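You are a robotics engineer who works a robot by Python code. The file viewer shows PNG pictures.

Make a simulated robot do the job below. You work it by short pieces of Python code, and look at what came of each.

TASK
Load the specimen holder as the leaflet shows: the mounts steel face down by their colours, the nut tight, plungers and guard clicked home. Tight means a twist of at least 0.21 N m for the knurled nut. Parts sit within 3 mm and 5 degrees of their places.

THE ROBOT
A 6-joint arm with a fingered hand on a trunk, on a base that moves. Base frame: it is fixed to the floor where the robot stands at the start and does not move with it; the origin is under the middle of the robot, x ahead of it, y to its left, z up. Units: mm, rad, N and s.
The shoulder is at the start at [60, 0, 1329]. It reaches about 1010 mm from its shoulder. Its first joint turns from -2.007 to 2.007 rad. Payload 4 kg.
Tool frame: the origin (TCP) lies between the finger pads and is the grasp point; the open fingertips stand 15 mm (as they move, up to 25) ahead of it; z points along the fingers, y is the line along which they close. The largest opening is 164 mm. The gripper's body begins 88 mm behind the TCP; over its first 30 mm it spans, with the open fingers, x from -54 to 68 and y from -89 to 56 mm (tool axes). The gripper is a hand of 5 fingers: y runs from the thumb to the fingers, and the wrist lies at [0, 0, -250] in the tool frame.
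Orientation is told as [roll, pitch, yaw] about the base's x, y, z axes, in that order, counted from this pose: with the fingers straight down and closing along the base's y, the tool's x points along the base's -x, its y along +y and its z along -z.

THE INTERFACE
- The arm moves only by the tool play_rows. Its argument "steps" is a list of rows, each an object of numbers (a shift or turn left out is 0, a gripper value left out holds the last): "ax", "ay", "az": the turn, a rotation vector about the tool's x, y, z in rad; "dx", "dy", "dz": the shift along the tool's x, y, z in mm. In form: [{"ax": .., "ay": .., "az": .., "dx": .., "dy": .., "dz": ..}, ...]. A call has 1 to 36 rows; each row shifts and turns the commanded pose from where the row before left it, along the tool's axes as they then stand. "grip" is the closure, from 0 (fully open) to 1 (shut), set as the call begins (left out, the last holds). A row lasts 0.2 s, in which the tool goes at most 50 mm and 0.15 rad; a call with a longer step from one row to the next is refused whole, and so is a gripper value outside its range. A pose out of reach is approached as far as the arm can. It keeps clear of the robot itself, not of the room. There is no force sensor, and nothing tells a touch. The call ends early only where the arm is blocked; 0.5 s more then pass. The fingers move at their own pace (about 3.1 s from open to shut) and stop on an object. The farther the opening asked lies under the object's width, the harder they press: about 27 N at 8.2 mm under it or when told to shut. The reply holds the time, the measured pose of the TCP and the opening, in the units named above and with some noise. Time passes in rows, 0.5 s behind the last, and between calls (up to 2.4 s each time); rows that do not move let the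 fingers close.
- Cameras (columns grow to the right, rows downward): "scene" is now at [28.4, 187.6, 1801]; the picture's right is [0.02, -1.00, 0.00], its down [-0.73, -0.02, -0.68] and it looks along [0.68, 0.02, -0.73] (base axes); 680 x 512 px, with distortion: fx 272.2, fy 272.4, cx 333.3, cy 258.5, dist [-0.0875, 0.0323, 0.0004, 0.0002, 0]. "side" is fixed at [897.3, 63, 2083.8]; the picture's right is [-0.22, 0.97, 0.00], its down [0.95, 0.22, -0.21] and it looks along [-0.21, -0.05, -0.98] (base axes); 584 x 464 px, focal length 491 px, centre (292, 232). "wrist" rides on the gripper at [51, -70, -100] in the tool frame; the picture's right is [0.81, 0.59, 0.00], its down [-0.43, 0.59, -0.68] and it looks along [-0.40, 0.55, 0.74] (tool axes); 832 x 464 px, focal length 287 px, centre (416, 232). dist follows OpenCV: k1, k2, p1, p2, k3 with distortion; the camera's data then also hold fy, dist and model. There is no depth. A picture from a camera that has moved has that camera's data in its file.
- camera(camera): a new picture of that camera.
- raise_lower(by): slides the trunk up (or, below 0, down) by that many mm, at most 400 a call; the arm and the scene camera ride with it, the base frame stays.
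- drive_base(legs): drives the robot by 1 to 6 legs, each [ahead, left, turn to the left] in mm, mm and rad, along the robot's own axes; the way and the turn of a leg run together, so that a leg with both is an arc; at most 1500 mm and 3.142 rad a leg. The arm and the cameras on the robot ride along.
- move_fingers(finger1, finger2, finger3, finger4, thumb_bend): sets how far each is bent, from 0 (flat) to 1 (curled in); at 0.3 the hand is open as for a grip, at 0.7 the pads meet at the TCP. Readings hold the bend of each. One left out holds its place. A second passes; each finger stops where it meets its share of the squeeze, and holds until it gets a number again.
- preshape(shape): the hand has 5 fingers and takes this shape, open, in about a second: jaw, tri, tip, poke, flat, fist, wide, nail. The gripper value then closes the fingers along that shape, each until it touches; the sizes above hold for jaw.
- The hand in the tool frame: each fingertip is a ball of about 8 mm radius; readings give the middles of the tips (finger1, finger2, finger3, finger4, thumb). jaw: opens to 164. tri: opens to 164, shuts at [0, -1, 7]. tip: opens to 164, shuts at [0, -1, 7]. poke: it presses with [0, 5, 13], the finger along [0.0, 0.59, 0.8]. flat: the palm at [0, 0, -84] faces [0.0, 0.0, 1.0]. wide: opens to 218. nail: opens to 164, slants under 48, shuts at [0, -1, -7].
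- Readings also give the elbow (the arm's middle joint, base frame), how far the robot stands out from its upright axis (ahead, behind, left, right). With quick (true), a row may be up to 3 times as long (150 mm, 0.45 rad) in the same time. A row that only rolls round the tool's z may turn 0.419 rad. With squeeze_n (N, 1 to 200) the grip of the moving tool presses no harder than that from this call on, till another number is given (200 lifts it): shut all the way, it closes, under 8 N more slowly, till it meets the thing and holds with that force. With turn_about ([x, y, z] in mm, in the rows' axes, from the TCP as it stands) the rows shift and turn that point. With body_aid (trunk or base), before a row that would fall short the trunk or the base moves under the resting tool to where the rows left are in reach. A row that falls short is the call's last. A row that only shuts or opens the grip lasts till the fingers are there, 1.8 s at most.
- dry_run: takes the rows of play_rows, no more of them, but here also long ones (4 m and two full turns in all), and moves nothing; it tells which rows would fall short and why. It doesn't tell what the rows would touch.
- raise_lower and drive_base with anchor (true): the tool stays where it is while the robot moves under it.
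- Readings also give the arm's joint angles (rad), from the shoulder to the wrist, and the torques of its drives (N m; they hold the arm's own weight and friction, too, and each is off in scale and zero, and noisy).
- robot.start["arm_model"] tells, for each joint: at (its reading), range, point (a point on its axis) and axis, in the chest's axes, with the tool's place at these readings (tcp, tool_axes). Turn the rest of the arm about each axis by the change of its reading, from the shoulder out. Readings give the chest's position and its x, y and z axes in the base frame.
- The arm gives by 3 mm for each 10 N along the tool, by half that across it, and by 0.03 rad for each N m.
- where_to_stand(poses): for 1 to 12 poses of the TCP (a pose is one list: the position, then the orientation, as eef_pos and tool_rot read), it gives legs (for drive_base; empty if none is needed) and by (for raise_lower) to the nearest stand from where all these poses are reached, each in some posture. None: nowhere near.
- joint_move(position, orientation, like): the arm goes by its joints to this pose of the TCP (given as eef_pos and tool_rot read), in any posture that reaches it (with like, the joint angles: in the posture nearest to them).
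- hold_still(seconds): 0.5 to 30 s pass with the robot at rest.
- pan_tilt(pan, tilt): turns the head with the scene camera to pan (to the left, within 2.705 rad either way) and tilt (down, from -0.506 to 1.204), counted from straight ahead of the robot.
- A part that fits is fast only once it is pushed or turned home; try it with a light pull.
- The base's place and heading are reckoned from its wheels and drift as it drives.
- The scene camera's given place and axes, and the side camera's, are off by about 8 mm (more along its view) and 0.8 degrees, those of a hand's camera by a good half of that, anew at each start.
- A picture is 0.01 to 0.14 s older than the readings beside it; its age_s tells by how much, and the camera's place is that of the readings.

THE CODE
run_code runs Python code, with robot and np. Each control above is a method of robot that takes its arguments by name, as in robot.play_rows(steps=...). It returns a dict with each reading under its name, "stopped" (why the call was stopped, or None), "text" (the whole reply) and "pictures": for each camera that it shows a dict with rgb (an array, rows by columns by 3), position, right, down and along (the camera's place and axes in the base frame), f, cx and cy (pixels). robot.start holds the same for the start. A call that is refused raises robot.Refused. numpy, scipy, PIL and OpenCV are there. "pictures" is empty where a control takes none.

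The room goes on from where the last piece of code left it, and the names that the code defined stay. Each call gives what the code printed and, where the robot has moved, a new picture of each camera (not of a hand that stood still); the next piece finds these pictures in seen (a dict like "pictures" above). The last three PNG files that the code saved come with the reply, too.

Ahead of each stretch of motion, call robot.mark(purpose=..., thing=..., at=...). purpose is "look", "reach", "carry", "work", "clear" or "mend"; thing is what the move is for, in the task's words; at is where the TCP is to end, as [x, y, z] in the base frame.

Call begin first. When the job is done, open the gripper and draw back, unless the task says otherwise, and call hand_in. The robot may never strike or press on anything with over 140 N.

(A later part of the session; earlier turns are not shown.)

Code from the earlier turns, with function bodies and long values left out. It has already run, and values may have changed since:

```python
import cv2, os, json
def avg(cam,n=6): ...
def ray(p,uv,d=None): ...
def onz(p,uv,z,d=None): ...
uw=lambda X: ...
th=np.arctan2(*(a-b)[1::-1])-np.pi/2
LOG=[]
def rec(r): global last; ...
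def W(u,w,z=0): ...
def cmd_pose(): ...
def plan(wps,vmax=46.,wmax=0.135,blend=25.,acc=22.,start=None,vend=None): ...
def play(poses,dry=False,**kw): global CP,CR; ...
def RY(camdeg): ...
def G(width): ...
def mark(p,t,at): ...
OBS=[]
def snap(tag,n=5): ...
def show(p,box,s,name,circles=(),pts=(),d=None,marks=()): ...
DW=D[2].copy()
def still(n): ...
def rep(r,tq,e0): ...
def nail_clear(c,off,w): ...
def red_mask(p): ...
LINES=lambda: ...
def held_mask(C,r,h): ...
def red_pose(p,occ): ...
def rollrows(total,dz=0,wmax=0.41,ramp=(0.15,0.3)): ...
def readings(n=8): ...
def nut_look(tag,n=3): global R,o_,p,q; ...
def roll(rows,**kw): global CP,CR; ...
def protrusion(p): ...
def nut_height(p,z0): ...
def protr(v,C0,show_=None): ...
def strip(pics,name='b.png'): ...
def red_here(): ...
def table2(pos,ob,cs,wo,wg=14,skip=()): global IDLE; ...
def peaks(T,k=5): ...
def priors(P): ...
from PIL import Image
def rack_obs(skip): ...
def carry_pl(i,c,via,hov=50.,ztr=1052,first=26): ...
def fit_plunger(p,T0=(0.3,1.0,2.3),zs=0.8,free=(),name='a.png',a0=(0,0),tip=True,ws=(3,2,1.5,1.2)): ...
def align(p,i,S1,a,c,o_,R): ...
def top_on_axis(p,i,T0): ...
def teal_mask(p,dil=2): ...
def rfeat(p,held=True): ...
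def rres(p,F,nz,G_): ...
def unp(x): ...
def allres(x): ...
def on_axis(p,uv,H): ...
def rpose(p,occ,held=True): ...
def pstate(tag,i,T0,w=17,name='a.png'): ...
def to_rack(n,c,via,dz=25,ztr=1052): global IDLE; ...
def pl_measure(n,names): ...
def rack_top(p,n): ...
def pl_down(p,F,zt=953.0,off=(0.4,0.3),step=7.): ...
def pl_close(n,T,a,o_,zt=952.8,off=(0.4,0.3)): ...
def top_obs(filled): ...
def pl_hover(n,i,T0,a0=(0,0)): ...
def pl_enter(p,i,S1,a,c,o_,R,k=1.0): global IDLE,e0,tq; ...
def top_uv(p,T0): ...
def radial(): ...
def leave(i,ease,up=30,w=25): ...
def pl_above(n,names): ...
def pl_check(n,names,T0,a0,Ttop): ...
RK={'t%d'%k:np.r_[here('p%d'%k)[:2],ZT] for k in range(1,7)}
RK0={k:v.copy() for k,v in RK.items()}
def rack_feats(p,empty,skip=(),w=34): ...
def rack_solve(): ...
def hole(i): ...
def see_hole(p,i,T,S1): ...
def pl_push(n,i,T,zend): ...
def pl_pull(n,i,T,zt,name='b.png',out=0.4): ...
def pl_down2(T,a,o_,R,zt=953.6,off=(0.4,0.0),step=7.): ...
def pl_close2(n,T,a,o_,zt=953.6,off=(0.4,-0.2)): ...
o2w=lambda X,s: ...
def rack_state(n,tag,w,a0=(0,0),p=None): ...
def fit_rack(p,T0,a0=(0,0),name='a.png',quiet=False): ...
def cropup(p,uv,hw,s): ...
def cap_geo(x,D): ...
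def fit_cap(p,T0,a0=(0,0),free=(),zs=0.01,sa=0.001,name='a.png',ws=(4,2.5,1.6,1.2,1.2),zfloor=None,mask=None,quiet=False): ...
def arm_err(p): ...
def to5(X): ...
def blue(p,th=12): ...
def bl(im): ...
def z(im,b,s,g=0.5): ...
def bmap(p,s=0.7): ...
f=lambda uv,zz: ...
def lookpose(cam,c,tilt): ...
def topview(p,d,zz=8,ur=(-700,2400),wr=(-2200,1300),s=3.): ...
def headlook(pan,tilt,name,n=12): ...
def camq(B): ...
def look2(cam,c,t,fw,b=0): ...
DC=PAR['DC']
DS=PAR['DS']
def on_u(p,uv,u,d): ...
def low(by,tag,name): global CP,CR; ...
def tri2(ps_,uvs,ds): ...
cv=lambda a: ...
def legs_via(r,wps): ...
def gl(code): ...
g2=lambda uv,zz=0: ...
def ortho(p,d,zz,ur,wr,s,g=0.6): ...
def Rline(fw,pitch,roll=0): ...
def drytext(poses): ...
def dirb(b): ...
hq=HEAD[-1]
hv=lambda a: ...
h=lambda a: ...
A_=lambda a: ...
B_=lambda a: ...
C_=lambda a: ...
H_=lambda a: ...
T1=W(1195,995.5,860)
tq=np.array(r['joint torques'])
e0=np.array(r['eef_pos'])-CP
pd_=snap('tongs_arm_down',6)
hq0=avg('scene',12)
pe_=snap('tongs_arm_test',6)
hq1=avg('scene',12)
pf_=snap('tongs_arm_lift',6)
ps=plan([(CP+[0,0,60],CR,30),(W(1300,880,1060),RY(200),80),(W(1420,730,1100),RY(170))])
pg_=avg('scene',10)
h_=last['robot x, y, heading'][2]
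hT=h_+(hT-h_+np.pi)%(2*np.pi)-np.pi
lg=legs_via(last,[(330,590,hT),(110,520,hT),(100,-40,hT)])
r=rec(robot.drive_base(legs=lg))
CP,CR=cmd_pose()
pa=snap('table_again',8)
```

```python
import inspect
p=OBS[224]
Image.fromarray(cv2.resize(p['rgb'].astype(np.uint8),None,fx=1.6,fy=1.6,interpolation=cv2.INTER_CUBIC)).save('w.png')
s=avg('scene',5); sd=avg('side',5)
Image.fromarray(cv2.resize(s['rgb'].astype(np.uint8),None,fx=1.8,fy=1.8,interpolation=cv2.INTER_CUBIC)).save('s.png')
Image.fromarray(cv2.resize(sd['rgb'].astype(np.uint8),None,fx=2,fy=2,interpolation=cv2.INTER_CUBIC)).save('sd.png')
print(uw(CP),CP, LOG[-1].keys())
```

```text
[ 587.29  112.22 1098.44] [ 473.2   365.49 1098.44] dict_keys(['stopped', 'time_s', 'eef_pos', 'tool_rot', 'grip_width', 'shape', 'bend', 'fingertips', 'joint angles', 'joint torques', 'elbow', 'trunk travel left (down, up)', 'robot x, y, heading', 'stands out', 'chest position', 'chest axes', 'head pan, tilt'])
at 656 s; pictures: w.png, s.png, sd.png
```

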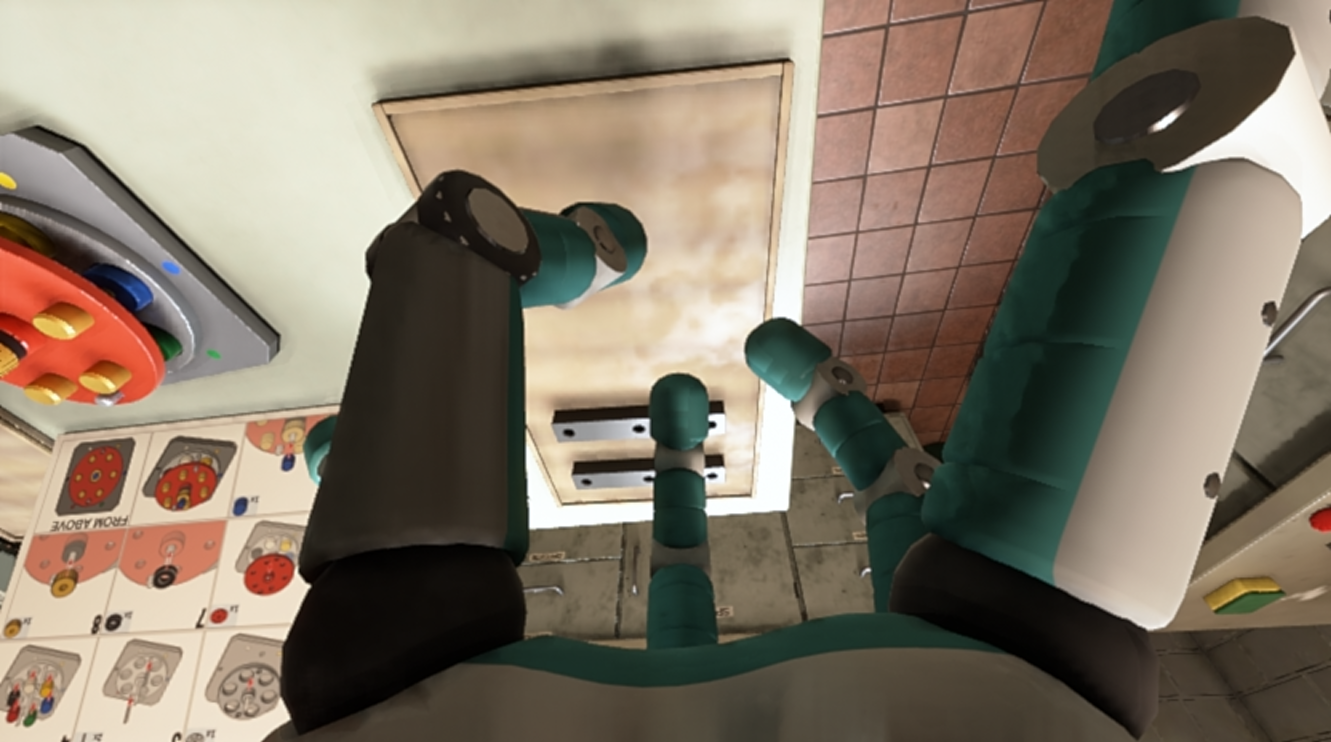

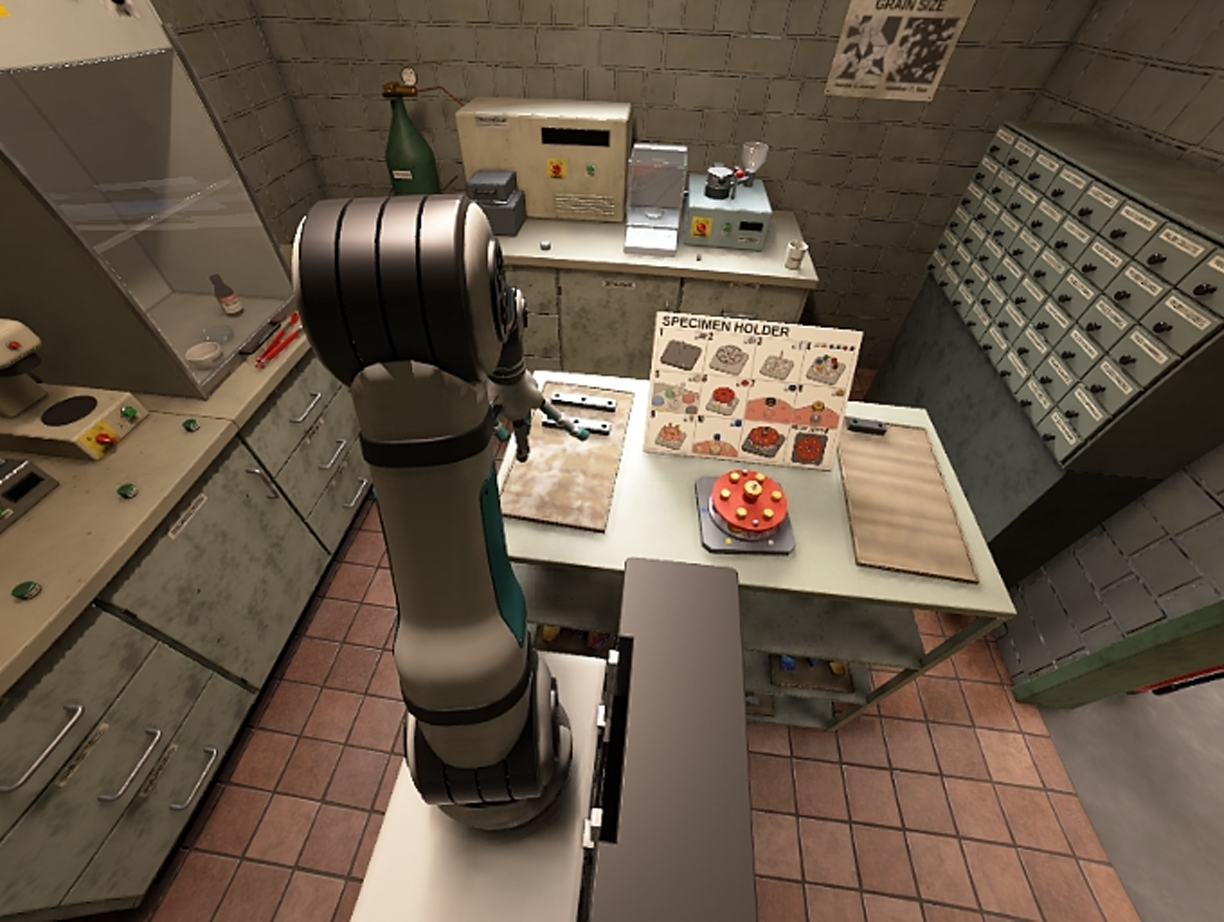

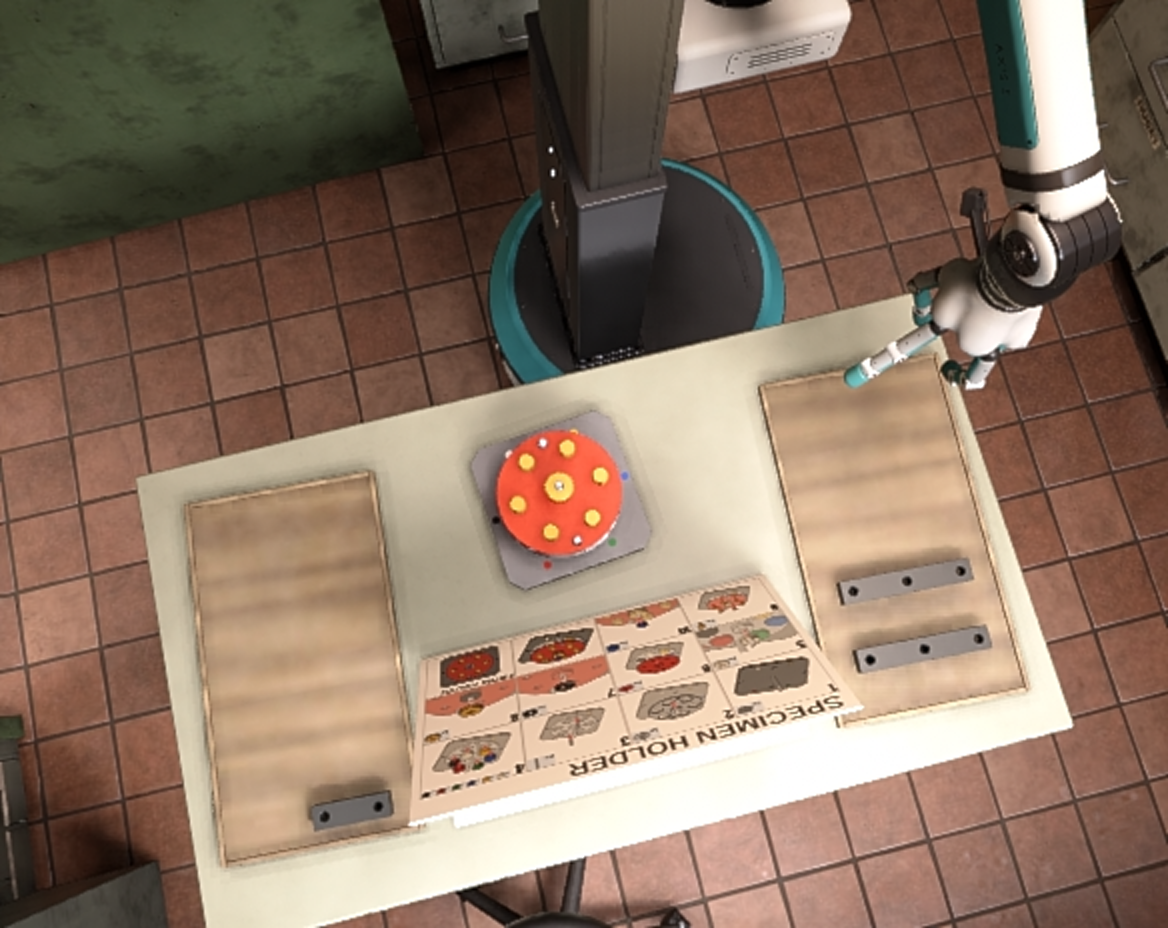

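```python
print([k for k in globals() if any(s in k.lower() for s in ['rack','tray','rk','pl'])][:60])
p=OBS[224]
show(p,(320,230,490,330),7,'a.png')
show(sd,(400,260,520,360),9,'b.png',d=DS)
```

```text
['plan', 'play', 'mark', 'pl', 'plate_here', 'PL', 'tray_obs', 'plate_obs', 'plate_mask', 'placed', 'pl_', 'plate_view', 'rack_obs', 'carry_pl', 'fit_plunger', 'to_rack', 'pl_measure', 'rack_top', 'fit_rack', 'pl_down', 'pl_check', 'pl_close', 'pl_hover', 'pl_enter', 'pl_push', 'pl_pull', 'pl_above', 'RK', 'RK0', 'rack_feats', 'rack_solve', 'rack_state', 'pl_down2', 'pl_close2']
at 656 s; pictures: a.png, b.png
```

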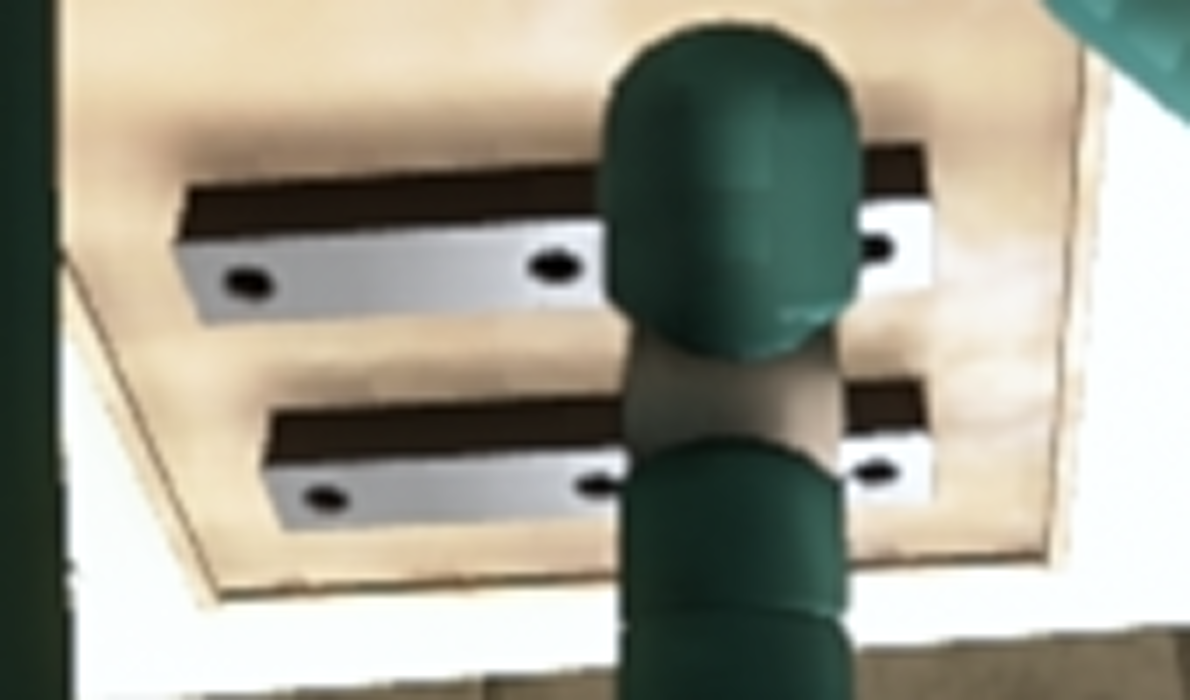

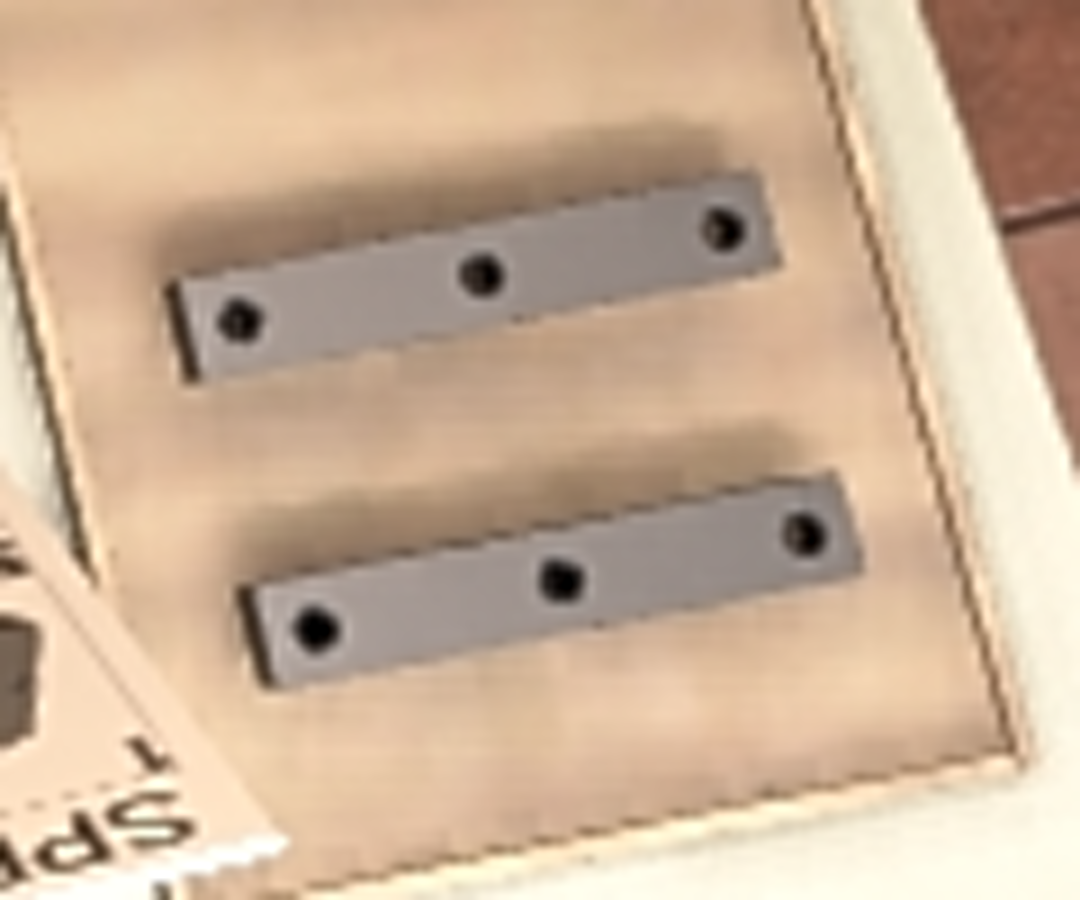

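```python
print(RK, RK0)
uvw=lambda x,y:(320+(x+0.5)/7,230+(y+0.5)/7)
uvs=lambda x,y:(400+(x+0.5)/9,260+(y+0.5)/9)
for zz in (925,930,935):
    print(zz)
    for a,b in zip([(248,283),(555,266),(872,248),(326,498),(598,486),(875,472)],[(241,321),(482,276),(724,230),(316,629),(562,582),(805,535)]):
        print(uw(onz(p,uvw(*a),zz,DW)),uw(onz(sd,uvs(*b),zz,DS)))
```

```text
{'t1': array([737.37, 356.67, 950.3 ]), 't2': array([711.72, 415.57, 950.3 ]), 't3': array([686.18, 476.22, 950.3 ]), 't4': array([811.02, 388.16, 950.3 ]), 't5': array([785.11, 447.74, 950.3 ]), 't6': array([762.36, 506.39, 950.3 ]), 'h1': array([737.19, 357.09, 929.53]), 'h2': array([711.78, 417.05, 929.53]), 'h3': array([686.19, 476.37, 929.53]), 'h4': array([811.17, 388.39, 929.53]), 'h5': array([785.53, 448.63, 929.53]), 'h6': array([759.55, 507.7 , 929.53])} {'t1': array([737.19, 357.09, 950.3 ]), 't2': array([711.92, 416.74, 950.3 ]), 't3': array([686.4 , 476.44, 950.3 ]), 't4': array([811.17, 388.39, 950.3 ]), 't5': array([784.96, 447.77, 950.3 ]), 't6': array([762.5, 506.6, 950.3]), 'h1': array([737.19, 357.09, 928.  ]), 'h2': array([711.92, 416.74, 928.  ]), 'h3': array([686.4 , 476.44, 928.  ]), 'h4': array([811.17, 388.39, 928.  ]), 'h5': array([784.96, 447.77, 928.  ]), 'h6': array([760. , 508.2, 928. ])}
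925
[824.95 -19.46 925.  ] [818.86  -7.81 925.  ]
[828.48  46.53 925.  ] [823.02  57.16 925.  ]
[831.93 113.48 925.  ] [827.02 122.79 925.  ]
[906.12 -23.43 925.  ] [899.22 -12.65 925.  ]
[910.21  42.36 925.  ] [903.34  52.81 925.  ]
[913.59 108.5  925.  ] [907.3  117.83 925.  ]
930
[819.15 -17.01 930.  ] [818.91  -9.26 930.  ]
[822.62  47.79 930.  ] [823.05  55.43 930.  ]
[826.   113.53 930.  ] [827.03 120.77 930.  ]
[898.85 -20.9  930.  ] [898.92 -14.08 930.  ]
[902.87  43.7  930.  ] [903.03  51.1  930.  ]
[906.19 108.63 930.  ] [906.97 115.84 930.  ]
935
[813.35 -14.55 935.  ] [818.96 -10.71 935.  ]
[816.76  49.04 935.  ] [823.09  53.7  935.  ]
[820.08 113.57 935.  ] [827.05 118.76 935.  ]
[891.58 -18.37 935.  ] [898.63 -15.51 935.  ]
[895.52  45.03 935.  ] [902.72  49.39 935.  ]
[898.78 108.77 935.  ] [906.64 113.85 935.  ]
at 656 s; pictures: none, as the robot has not moved
```

```python
print(LOG[-1]['fingertips'], LOG[-1]['shape'])
zt=929.5
a=onz(p,uvw(177,243),zt,DW);b=onz(p,uvw(203,324),zt,DW);print('width',uw(a),uw(b))
c_,v_=ray(p,uvw(187,187),DW); t_=np.dot((a-c_)[:2],v_[:2])/np.dot(v_[:2],v_[:2]);print('foot z',(c_+v_*t_)[2])
tgt=W(824.3,70,975)
poses=plan([(W(760,82,1030),RY(148),60),(tgt,RY(141))])
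play(poses,dry=True)
```

```text
[[112.1, -36.9, -10.9], [17.0, 23.9, 7.3], [-17.1, 23.8, 6.9], [-108.9, -35.4, -5.7], [0.5, -30.3, 7.2]] tri
width [805.23 -28.14 929.5 ] [831.75 -30.67 929.5 ]
foot z 914.1811535529403
8 every row is in reach
at 656 s; pictures: scene, wrist, side
```

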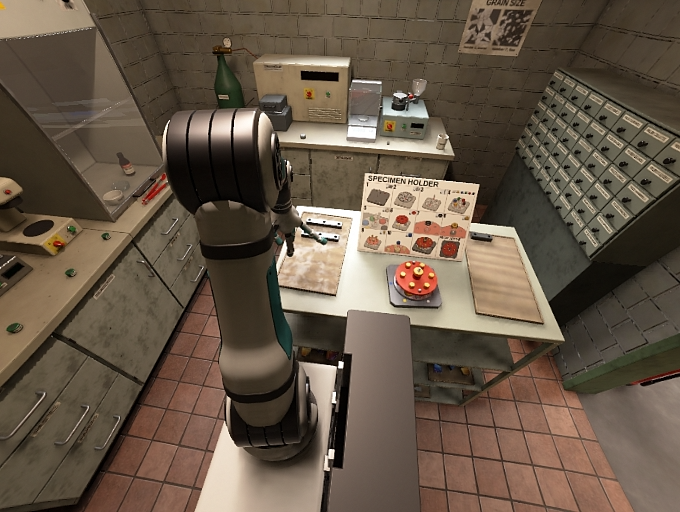

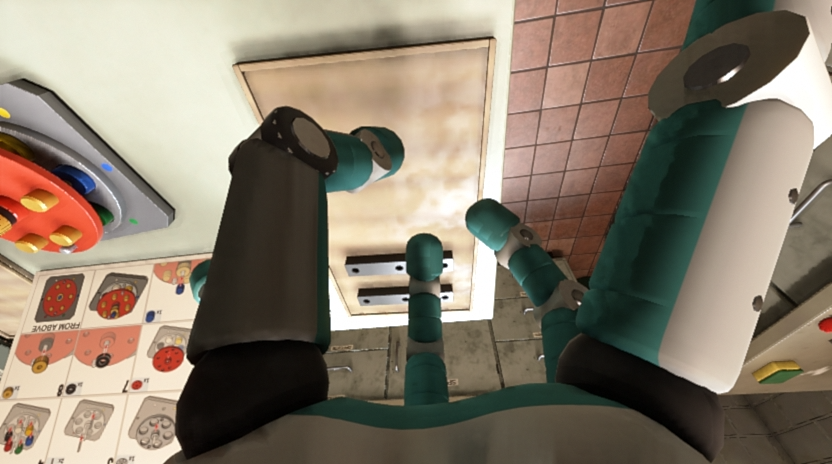

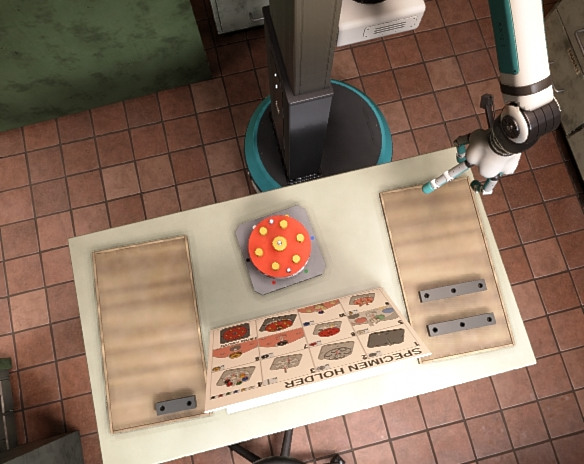

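```python
tgt=W(827,70,970)
mark('mend','tray as a rake for the guard',W(827,70,932))
r=play(plan([(W(765,82,1025),RY(148),60),(tgt,RY(141))]),grip=G(48),squeeze_n=15)
p=snap('rack_test')
show(p,(250,100,600,330),3.5,'a.png',marks=[W(822.9,47.7,929.5),W(819.6,-17.2,929.5),W(826.4,113.5,929.5)])
print(r['fingertips'])
```

```text
t 658.8 cmd [706.12 436.14 970.  ] err [-1.12 -0.64 -3.  ] rot err mrad [2.34 2.13 0.07] w 46.6
rack_test 225 cam in cmd [ 50.51 -70.27 -99.5 ] rot [ 0.09 -1.33  1.09]
[[112.1, -36.9, -10.9], [19.4, 25.2, 6.4], [-17.7, 24.9, 7.3], [-108.9, -35.4, -5.7], [0.0, -32.2, 7.5]]
at 659 s; pictures: scene, wrist, side, a.png
```

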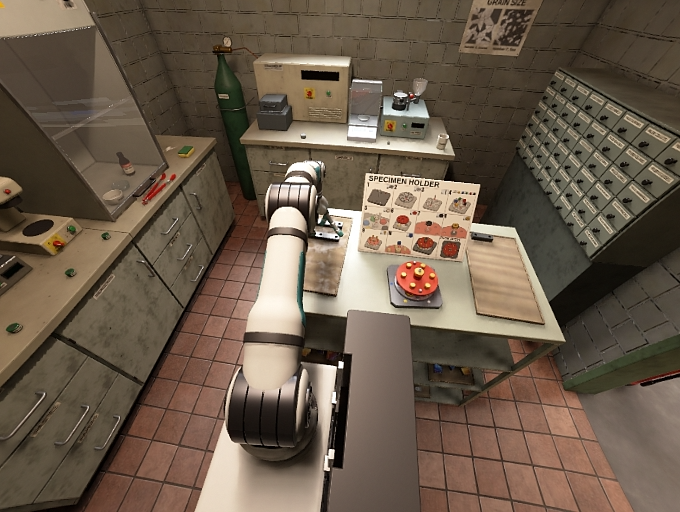

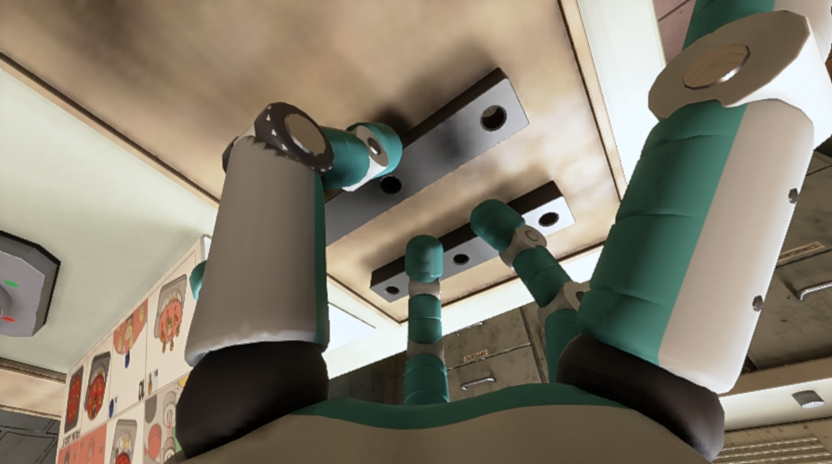

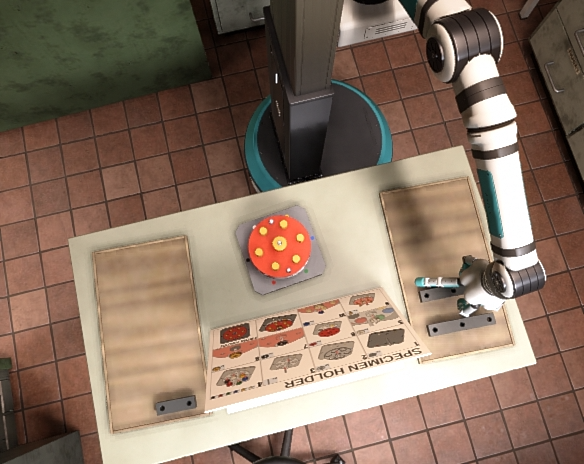

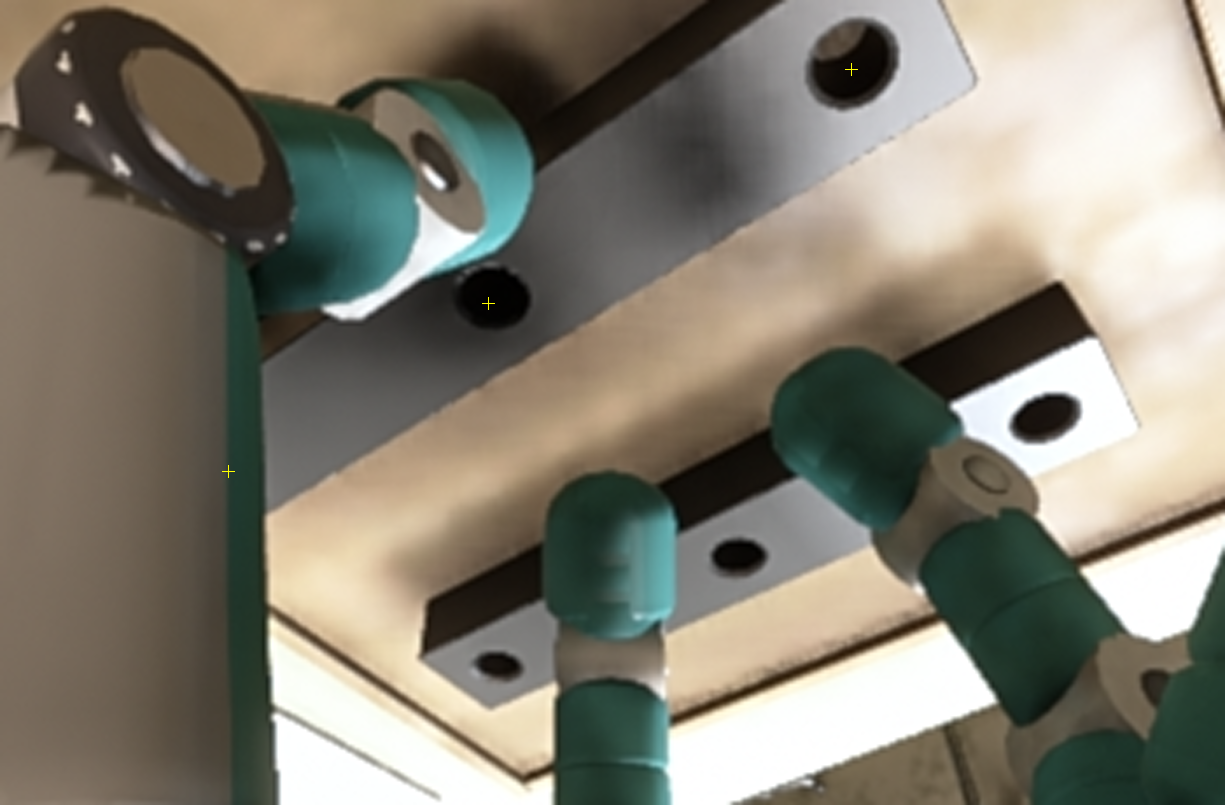

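```python
R141=RY(141)
r=play(plan([(W(827.3,70.8,934.5),R141)],acc=12))
r=play(still(3),grip=1.0,squeeze_n=15)
if r['grip_width']>32: r=play(still(2))
pA=snap('rack_grip');tqA=np.array(r['joint torques']);eA=np.array(r['eef_pos'])-CP;sA=avg('side',5)
r=play([(CP+[0,0,1.5],R141),(CP+[0,0,3],R141)])
rep(r,tqA,eA);pB=snap('rack_lift');sB=avg('side',5)
d1=np.abs(pA['rgb'].astype(float)-pB['rgb']).sum(2);d2=np.abs(sA['rgb'].astype(float)-sB['rgb']).sum(2)
Image.fromarray(np.clip(d1*2,0,255).astype(np.uint8)).save('a.png');Image.fromarray(np.clip(d2*3,0,255).astype(np.uint8)).resize((1168,928)).save('b.png')
```

```text
t 660.1 cmd [706.03 436.99 934.5 ] err [-0.33  0.01 -1.3 ] rot err mrad [2.34 2.13 0.07] w 46.6
t 662.2 cmd [706.03 436.99 934.5 ] err [-0.03  0.71 -0.2 ] rot err mrad [2.34 2.13 0.07] w 25.8
rack_grip 226 cam in cmd [  49.43  -69.45 -100.2 ] rot [ 0.21 -1.49 -0.94]
t 663.1 cmd [706.03 436.99 937.5 ] err [-0.33  0.01 -1.9 ] rot err mrad [2.34 2.13 0.07] w 25.3
torque [-0.71 -3.57 -0.18 -0.82  0.17 -0.15 -0.05] err change [-0.3 -0.7 -1.7]
rack_lift 227 cam in cmd [ 49.08 -68.4  -98.  ] rot [ 2.02 -2.25  1.74]
at 663 s; pictures: scene, wrist, side, a.png, b.png
```

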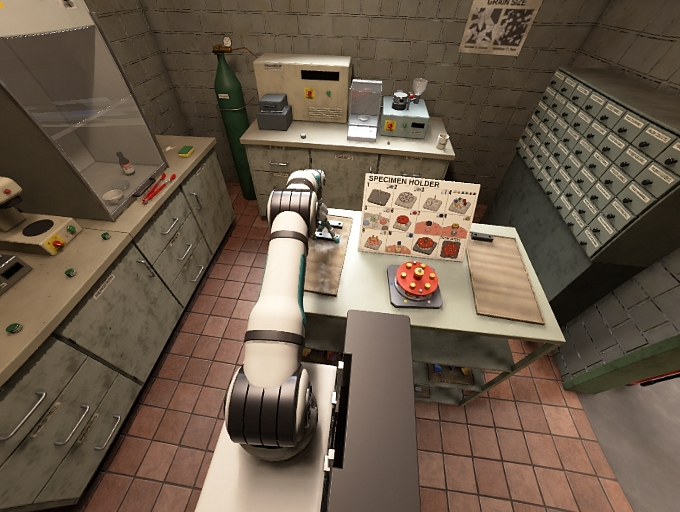

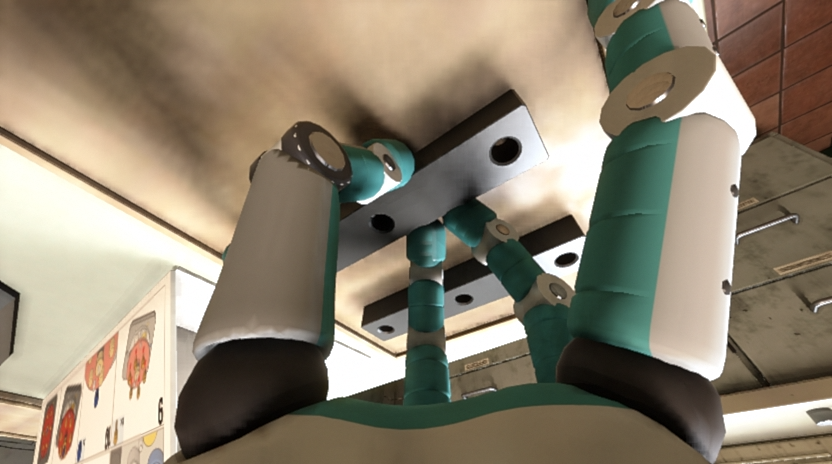

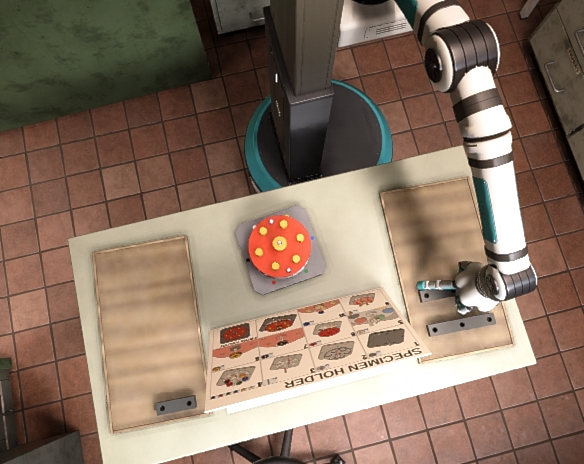

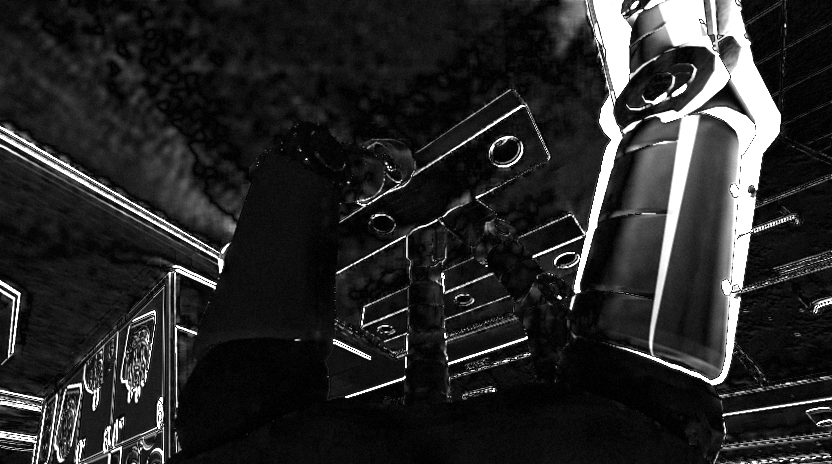

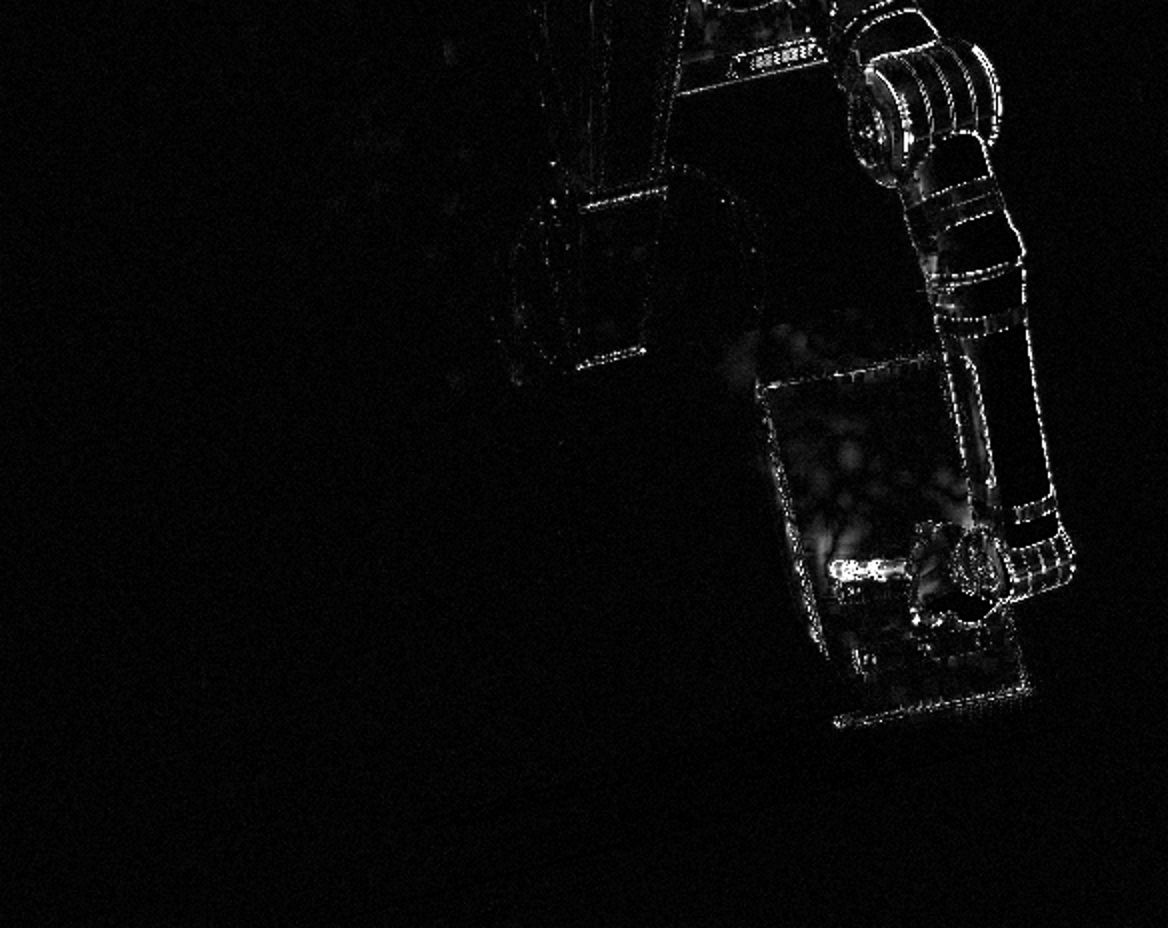

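```python
def flow(a,b,box):
    x0,y0,x1,y1=box
    A=cv2.cvtColor(a['rgb'].astype(np.float32),cv2.COLOR_RGB2GRAY)[y0:y1,x0:x1];B=cv2.cvtColor(b['rgb'].astype(np.float32),cv2.COLOR_RGB2GRAY)[y0:y1,x0:x1]
    M=np.eye(2,3,dtype=np.float32)
    cc,M=cv2.findTransformECC(A,B,M,cv2.MOTION_TRANSLATION,(3,100,1e-6),None,1);return M[:,2].round(2),round(cc,3)
for nm,box in dict(near_in=(372,184,396,206),far_out=(502,334,524,354),far_in=(412,354,434,368),right_tray=(85,245,105,265),leaflet=(400,330,435,356)).items():
    print(nm,flow(sd,sA,box),flow(sA,sB,box))
print(r['fingertips'],r['joint torques'],r['joint angles'])
```

```text
near_in (array([ 0.23, -1.03], dtype=float32), 0.697) (array([-0.03,  0.05], dtype=float32), 0.994)
far_out (array([0.01, 0.01], dtype=float32), 1.0) (array([-0.09,  0.13], dtype=float32), 0.949)
far_in (array([-0.02, -0.01], dtype=float32), 1.0) (array([-0.13,  0.09], dtype=float32), 0.972)
right_tray (array([-0.02,  0.01], dtype=float32), 1.0) (array([ 0., -0.], dtype=float32), 1.0)
leaflet (array([-0., -0.], dtype=float32), 1.0) (array([-0.02,  0.01], dtype=float32), 0.998)
[[89.5, -29.2, 4.9], [9.6, 14.3, 6.9], [-10.4, 15.7, 6.4], [-95.2, -31.0, 3.5], [0.5, -23.7, 6.5]] [1.06, -33.12, 0.84, -12.02, 0.04, 0.02, -0.03] [1.494, 1.18, 0.0, 0.885, 0.002, 1.077, 0.143]
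at 663 s; pictures: none, as the robot has not moved
```

```python
mark('mend','tray as a rake for the guard',CP+[0,0,10])
r=play(still(1),grip=1.0,squeeze_n=27)
r=play([(CP+[0,0,3],R141),(CP+[0,0,7],R141),(CP+[0,0,10],R141)])
rep(r,tqA,eA);pC=snap('rack_lift2');sC=avg('side',5);scC=avg('scene',5)
print(r['fingertips'],r['joint torques'],r['stands out'])
print(robot.start['arm_model'])
Image.fromarray(pC['rgb'].astype(np.uint8)).resize((1664,928),Image.BICUBIC).save('a.png')
show(scC,(270,190,370,310),8,'b.png',d=DC)
```

```text
t 663.7 cmd [706.03 436.99 937.5 ] err [-0.23  0.21 -1.8 ] rot err mrad [2.34 2.13 0.07] w 24.7
t 664.6 cmd [706.03 436.99 947.5 ] err [ 1.37 -1.29  0.1 ] rot err mrad [ 2.64 -1.01  2.07] w 25.3
torque [-0.49 -3.19  0.18 -1.15  0.2   0.1  -0.03] err change [ 1.4 -2.   0.3]
rack_lift2 228 cam in cmd [  48.9   -70.23 -101.4 ] rot [-3.58 -2.74  0.85]
[[89.9, -28.5, 5.3], [9.1, 13.0, 5.8], [-9.2, 13.2, 5.6], [-95.2, -31.0, 3.5], [0.5, -23.7, 6.5]] [1.28, -32.74, 1.2, -12.35, 0.07, 0.27, -0.01] [308.0, 343.0, 308.0, 772.0]
{'at': [0.55868, 0.09652, 0.0, 1.95983, -0.00367, 1.08542, -2.12756], 'range': [[-1.95477, 1.95477], [-0.31416, 2.70526], [0.0, 0.0], [0.03491, 2.56563], [-2.86234, 2.86234], [-1.41372, 1.41372], [-3.00197, 3.00197]], 'point': [[59.0, -0.2, -99.6], [58.9, -0.2, 0.4], [67.5, -5.6, 105.7], [120.4, -38.8, 347.8], [232.8, -109.1, 321.9], [439.1, -237.9, 193.8], [439.0, -238.1, 123.8]], 'axis': [[0.0008, 0.0001, -1.0], [0.53, 0.848, 0.0005], [0.0, 0.0, 0.0], [0.53, 0.848, 0.0005], [0.7504, -0.4687, -0.4662], [0.5286, 0.8489, -0.0026], [-0.001, -0.0025, -1.0]], 'slides': [False, False, False, False, False, False, False], 'tcp': [438.9, -238.6, -56.2], 'tool_axes': [[-1.0, 0.0001, 0.001], [0.0001, 1.0, -0.0025], [-0.001, -0.0025, -1.0]]}
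at 665 s; pictures: scene, wrist, side, a.png, b.png
```

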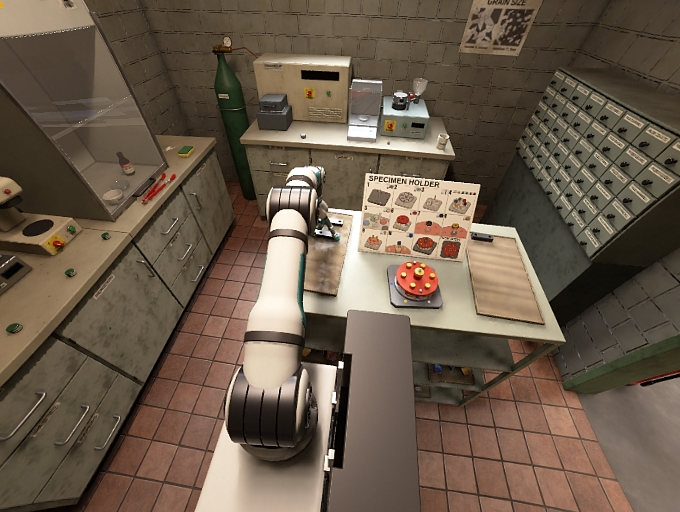

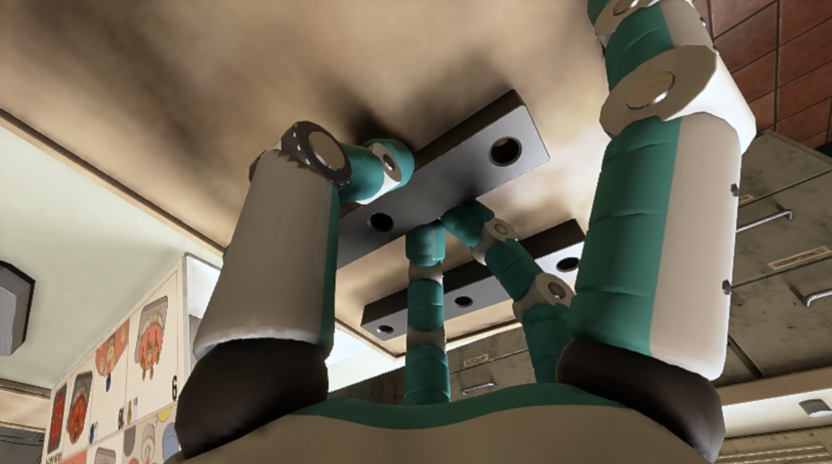

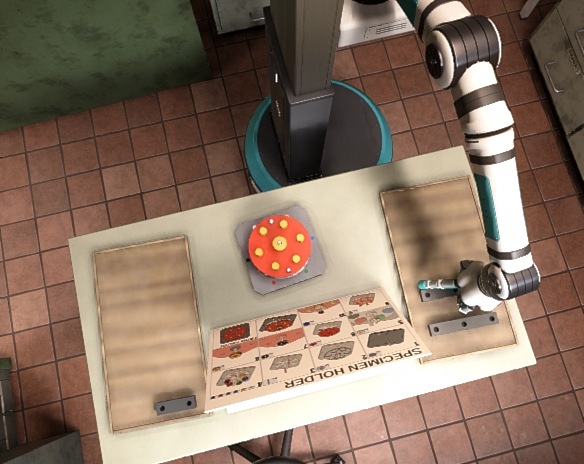

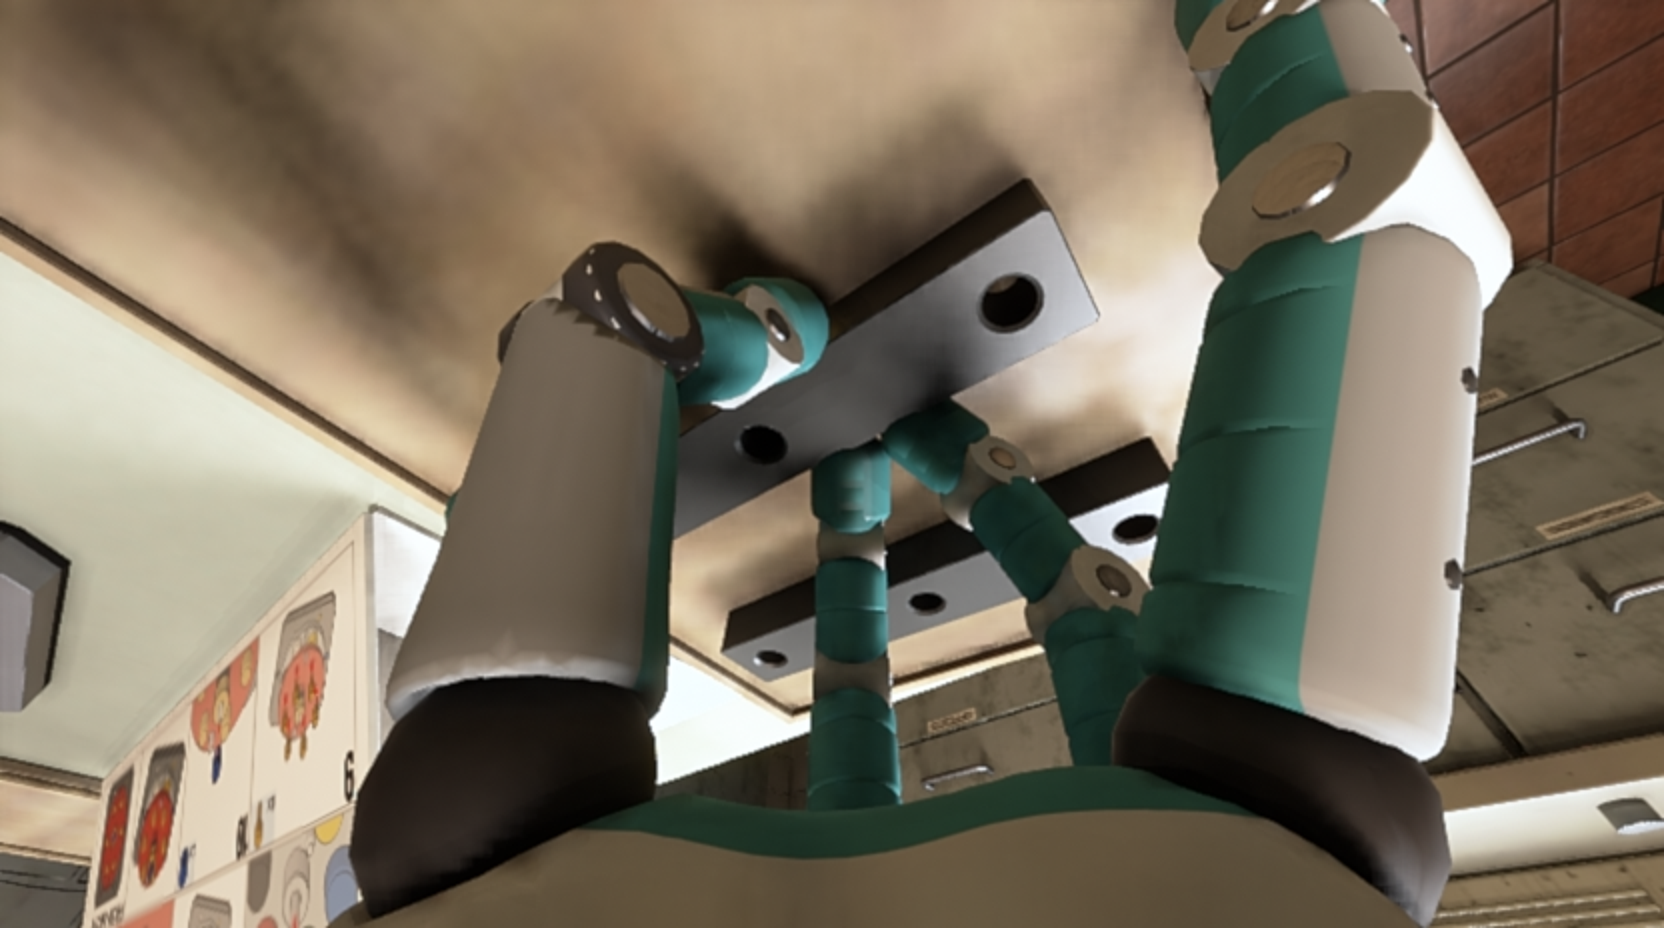

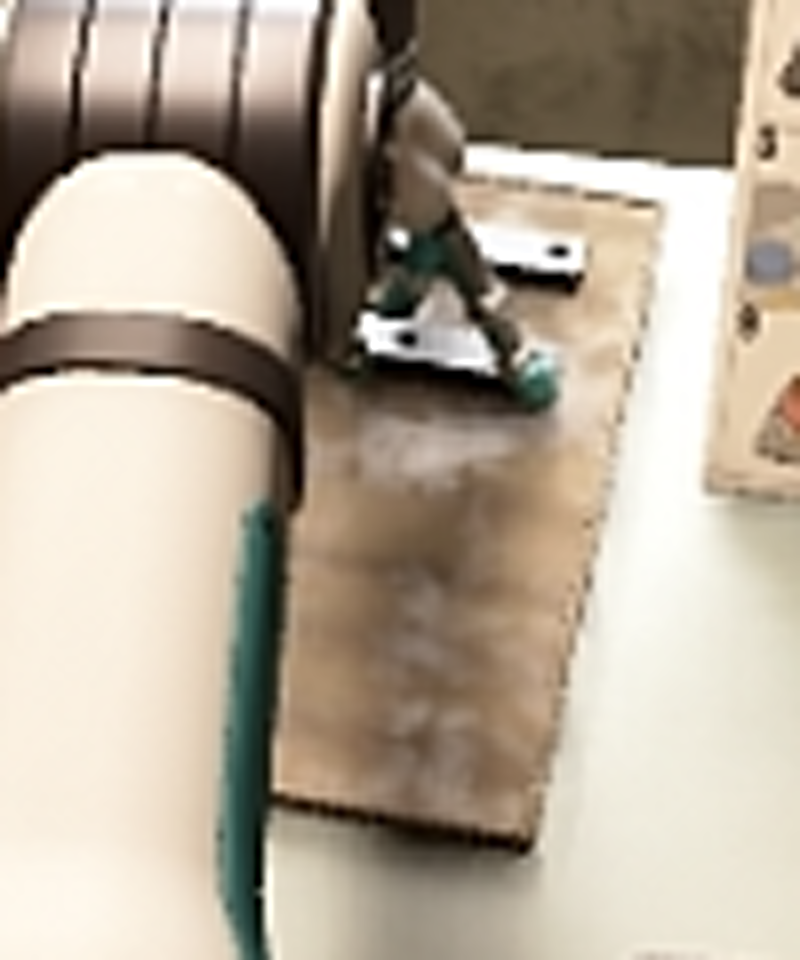

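```python
def hole(p,uv,r=7):
    g=cv2.cvtColor(p['rgb'].astype(np.float32),cv2.COLOR_RGB2GRAY)
    x,y=int(round(uv[0])),int(round(uv[1]))
    for it in range(3):
        P_=g[y-r:y+r+1,x-int(1.4*r):x+int(1.4*r)+1];t=(np.percentile(P_,5)+np.percentile(P_,85))/2
        m=np.clip((t-P_)/max(t-np.percentile(P_,5),1)*2+0.5,0,1)
        yy,xx=np.mgrid[y-r:y+r+1,x-int(1.4*r):x+int(1.4*r)+1]
        cx,cy=(m*xx).sum()/m.sum(),(m*yy).sum()/m.sum();x,y=int(round(cx)),int(round(cy))
    return np.array([cx+0.5,cy+0.5])
for q in (pA,pB,pC):
    print([hole(q,uv,r).round(2) for uv,r in [((382,223),12),((463,299),7),((385,329),5),((567,262),8)]])
# tray outline from the earlier wrist picture (tray at rest)
p=OBS[224]
show(p,(220,50,290,110),12,'a.png');show(p,(460,25,520,75),14,'b.png')
show(OBS[225],(360,270,460,340),10,'c.png')
```

```text
[array([384.21, 227.32]), array([464.64, 299.58]), array([387.4 , 329.47]), array([567.15, 260.26])]
[array([383.98, 226.81]), array([464.13, 299.2 ]), array([386.89, 329.02]), array([566.46, 259.92])]
[array([382.32, 224.69]), array([463.82, 301.51]), array([386.41, 328.96]), array([568.98, 264.82])]
at 665 s; pictures: a.png, b.png, c.png
```

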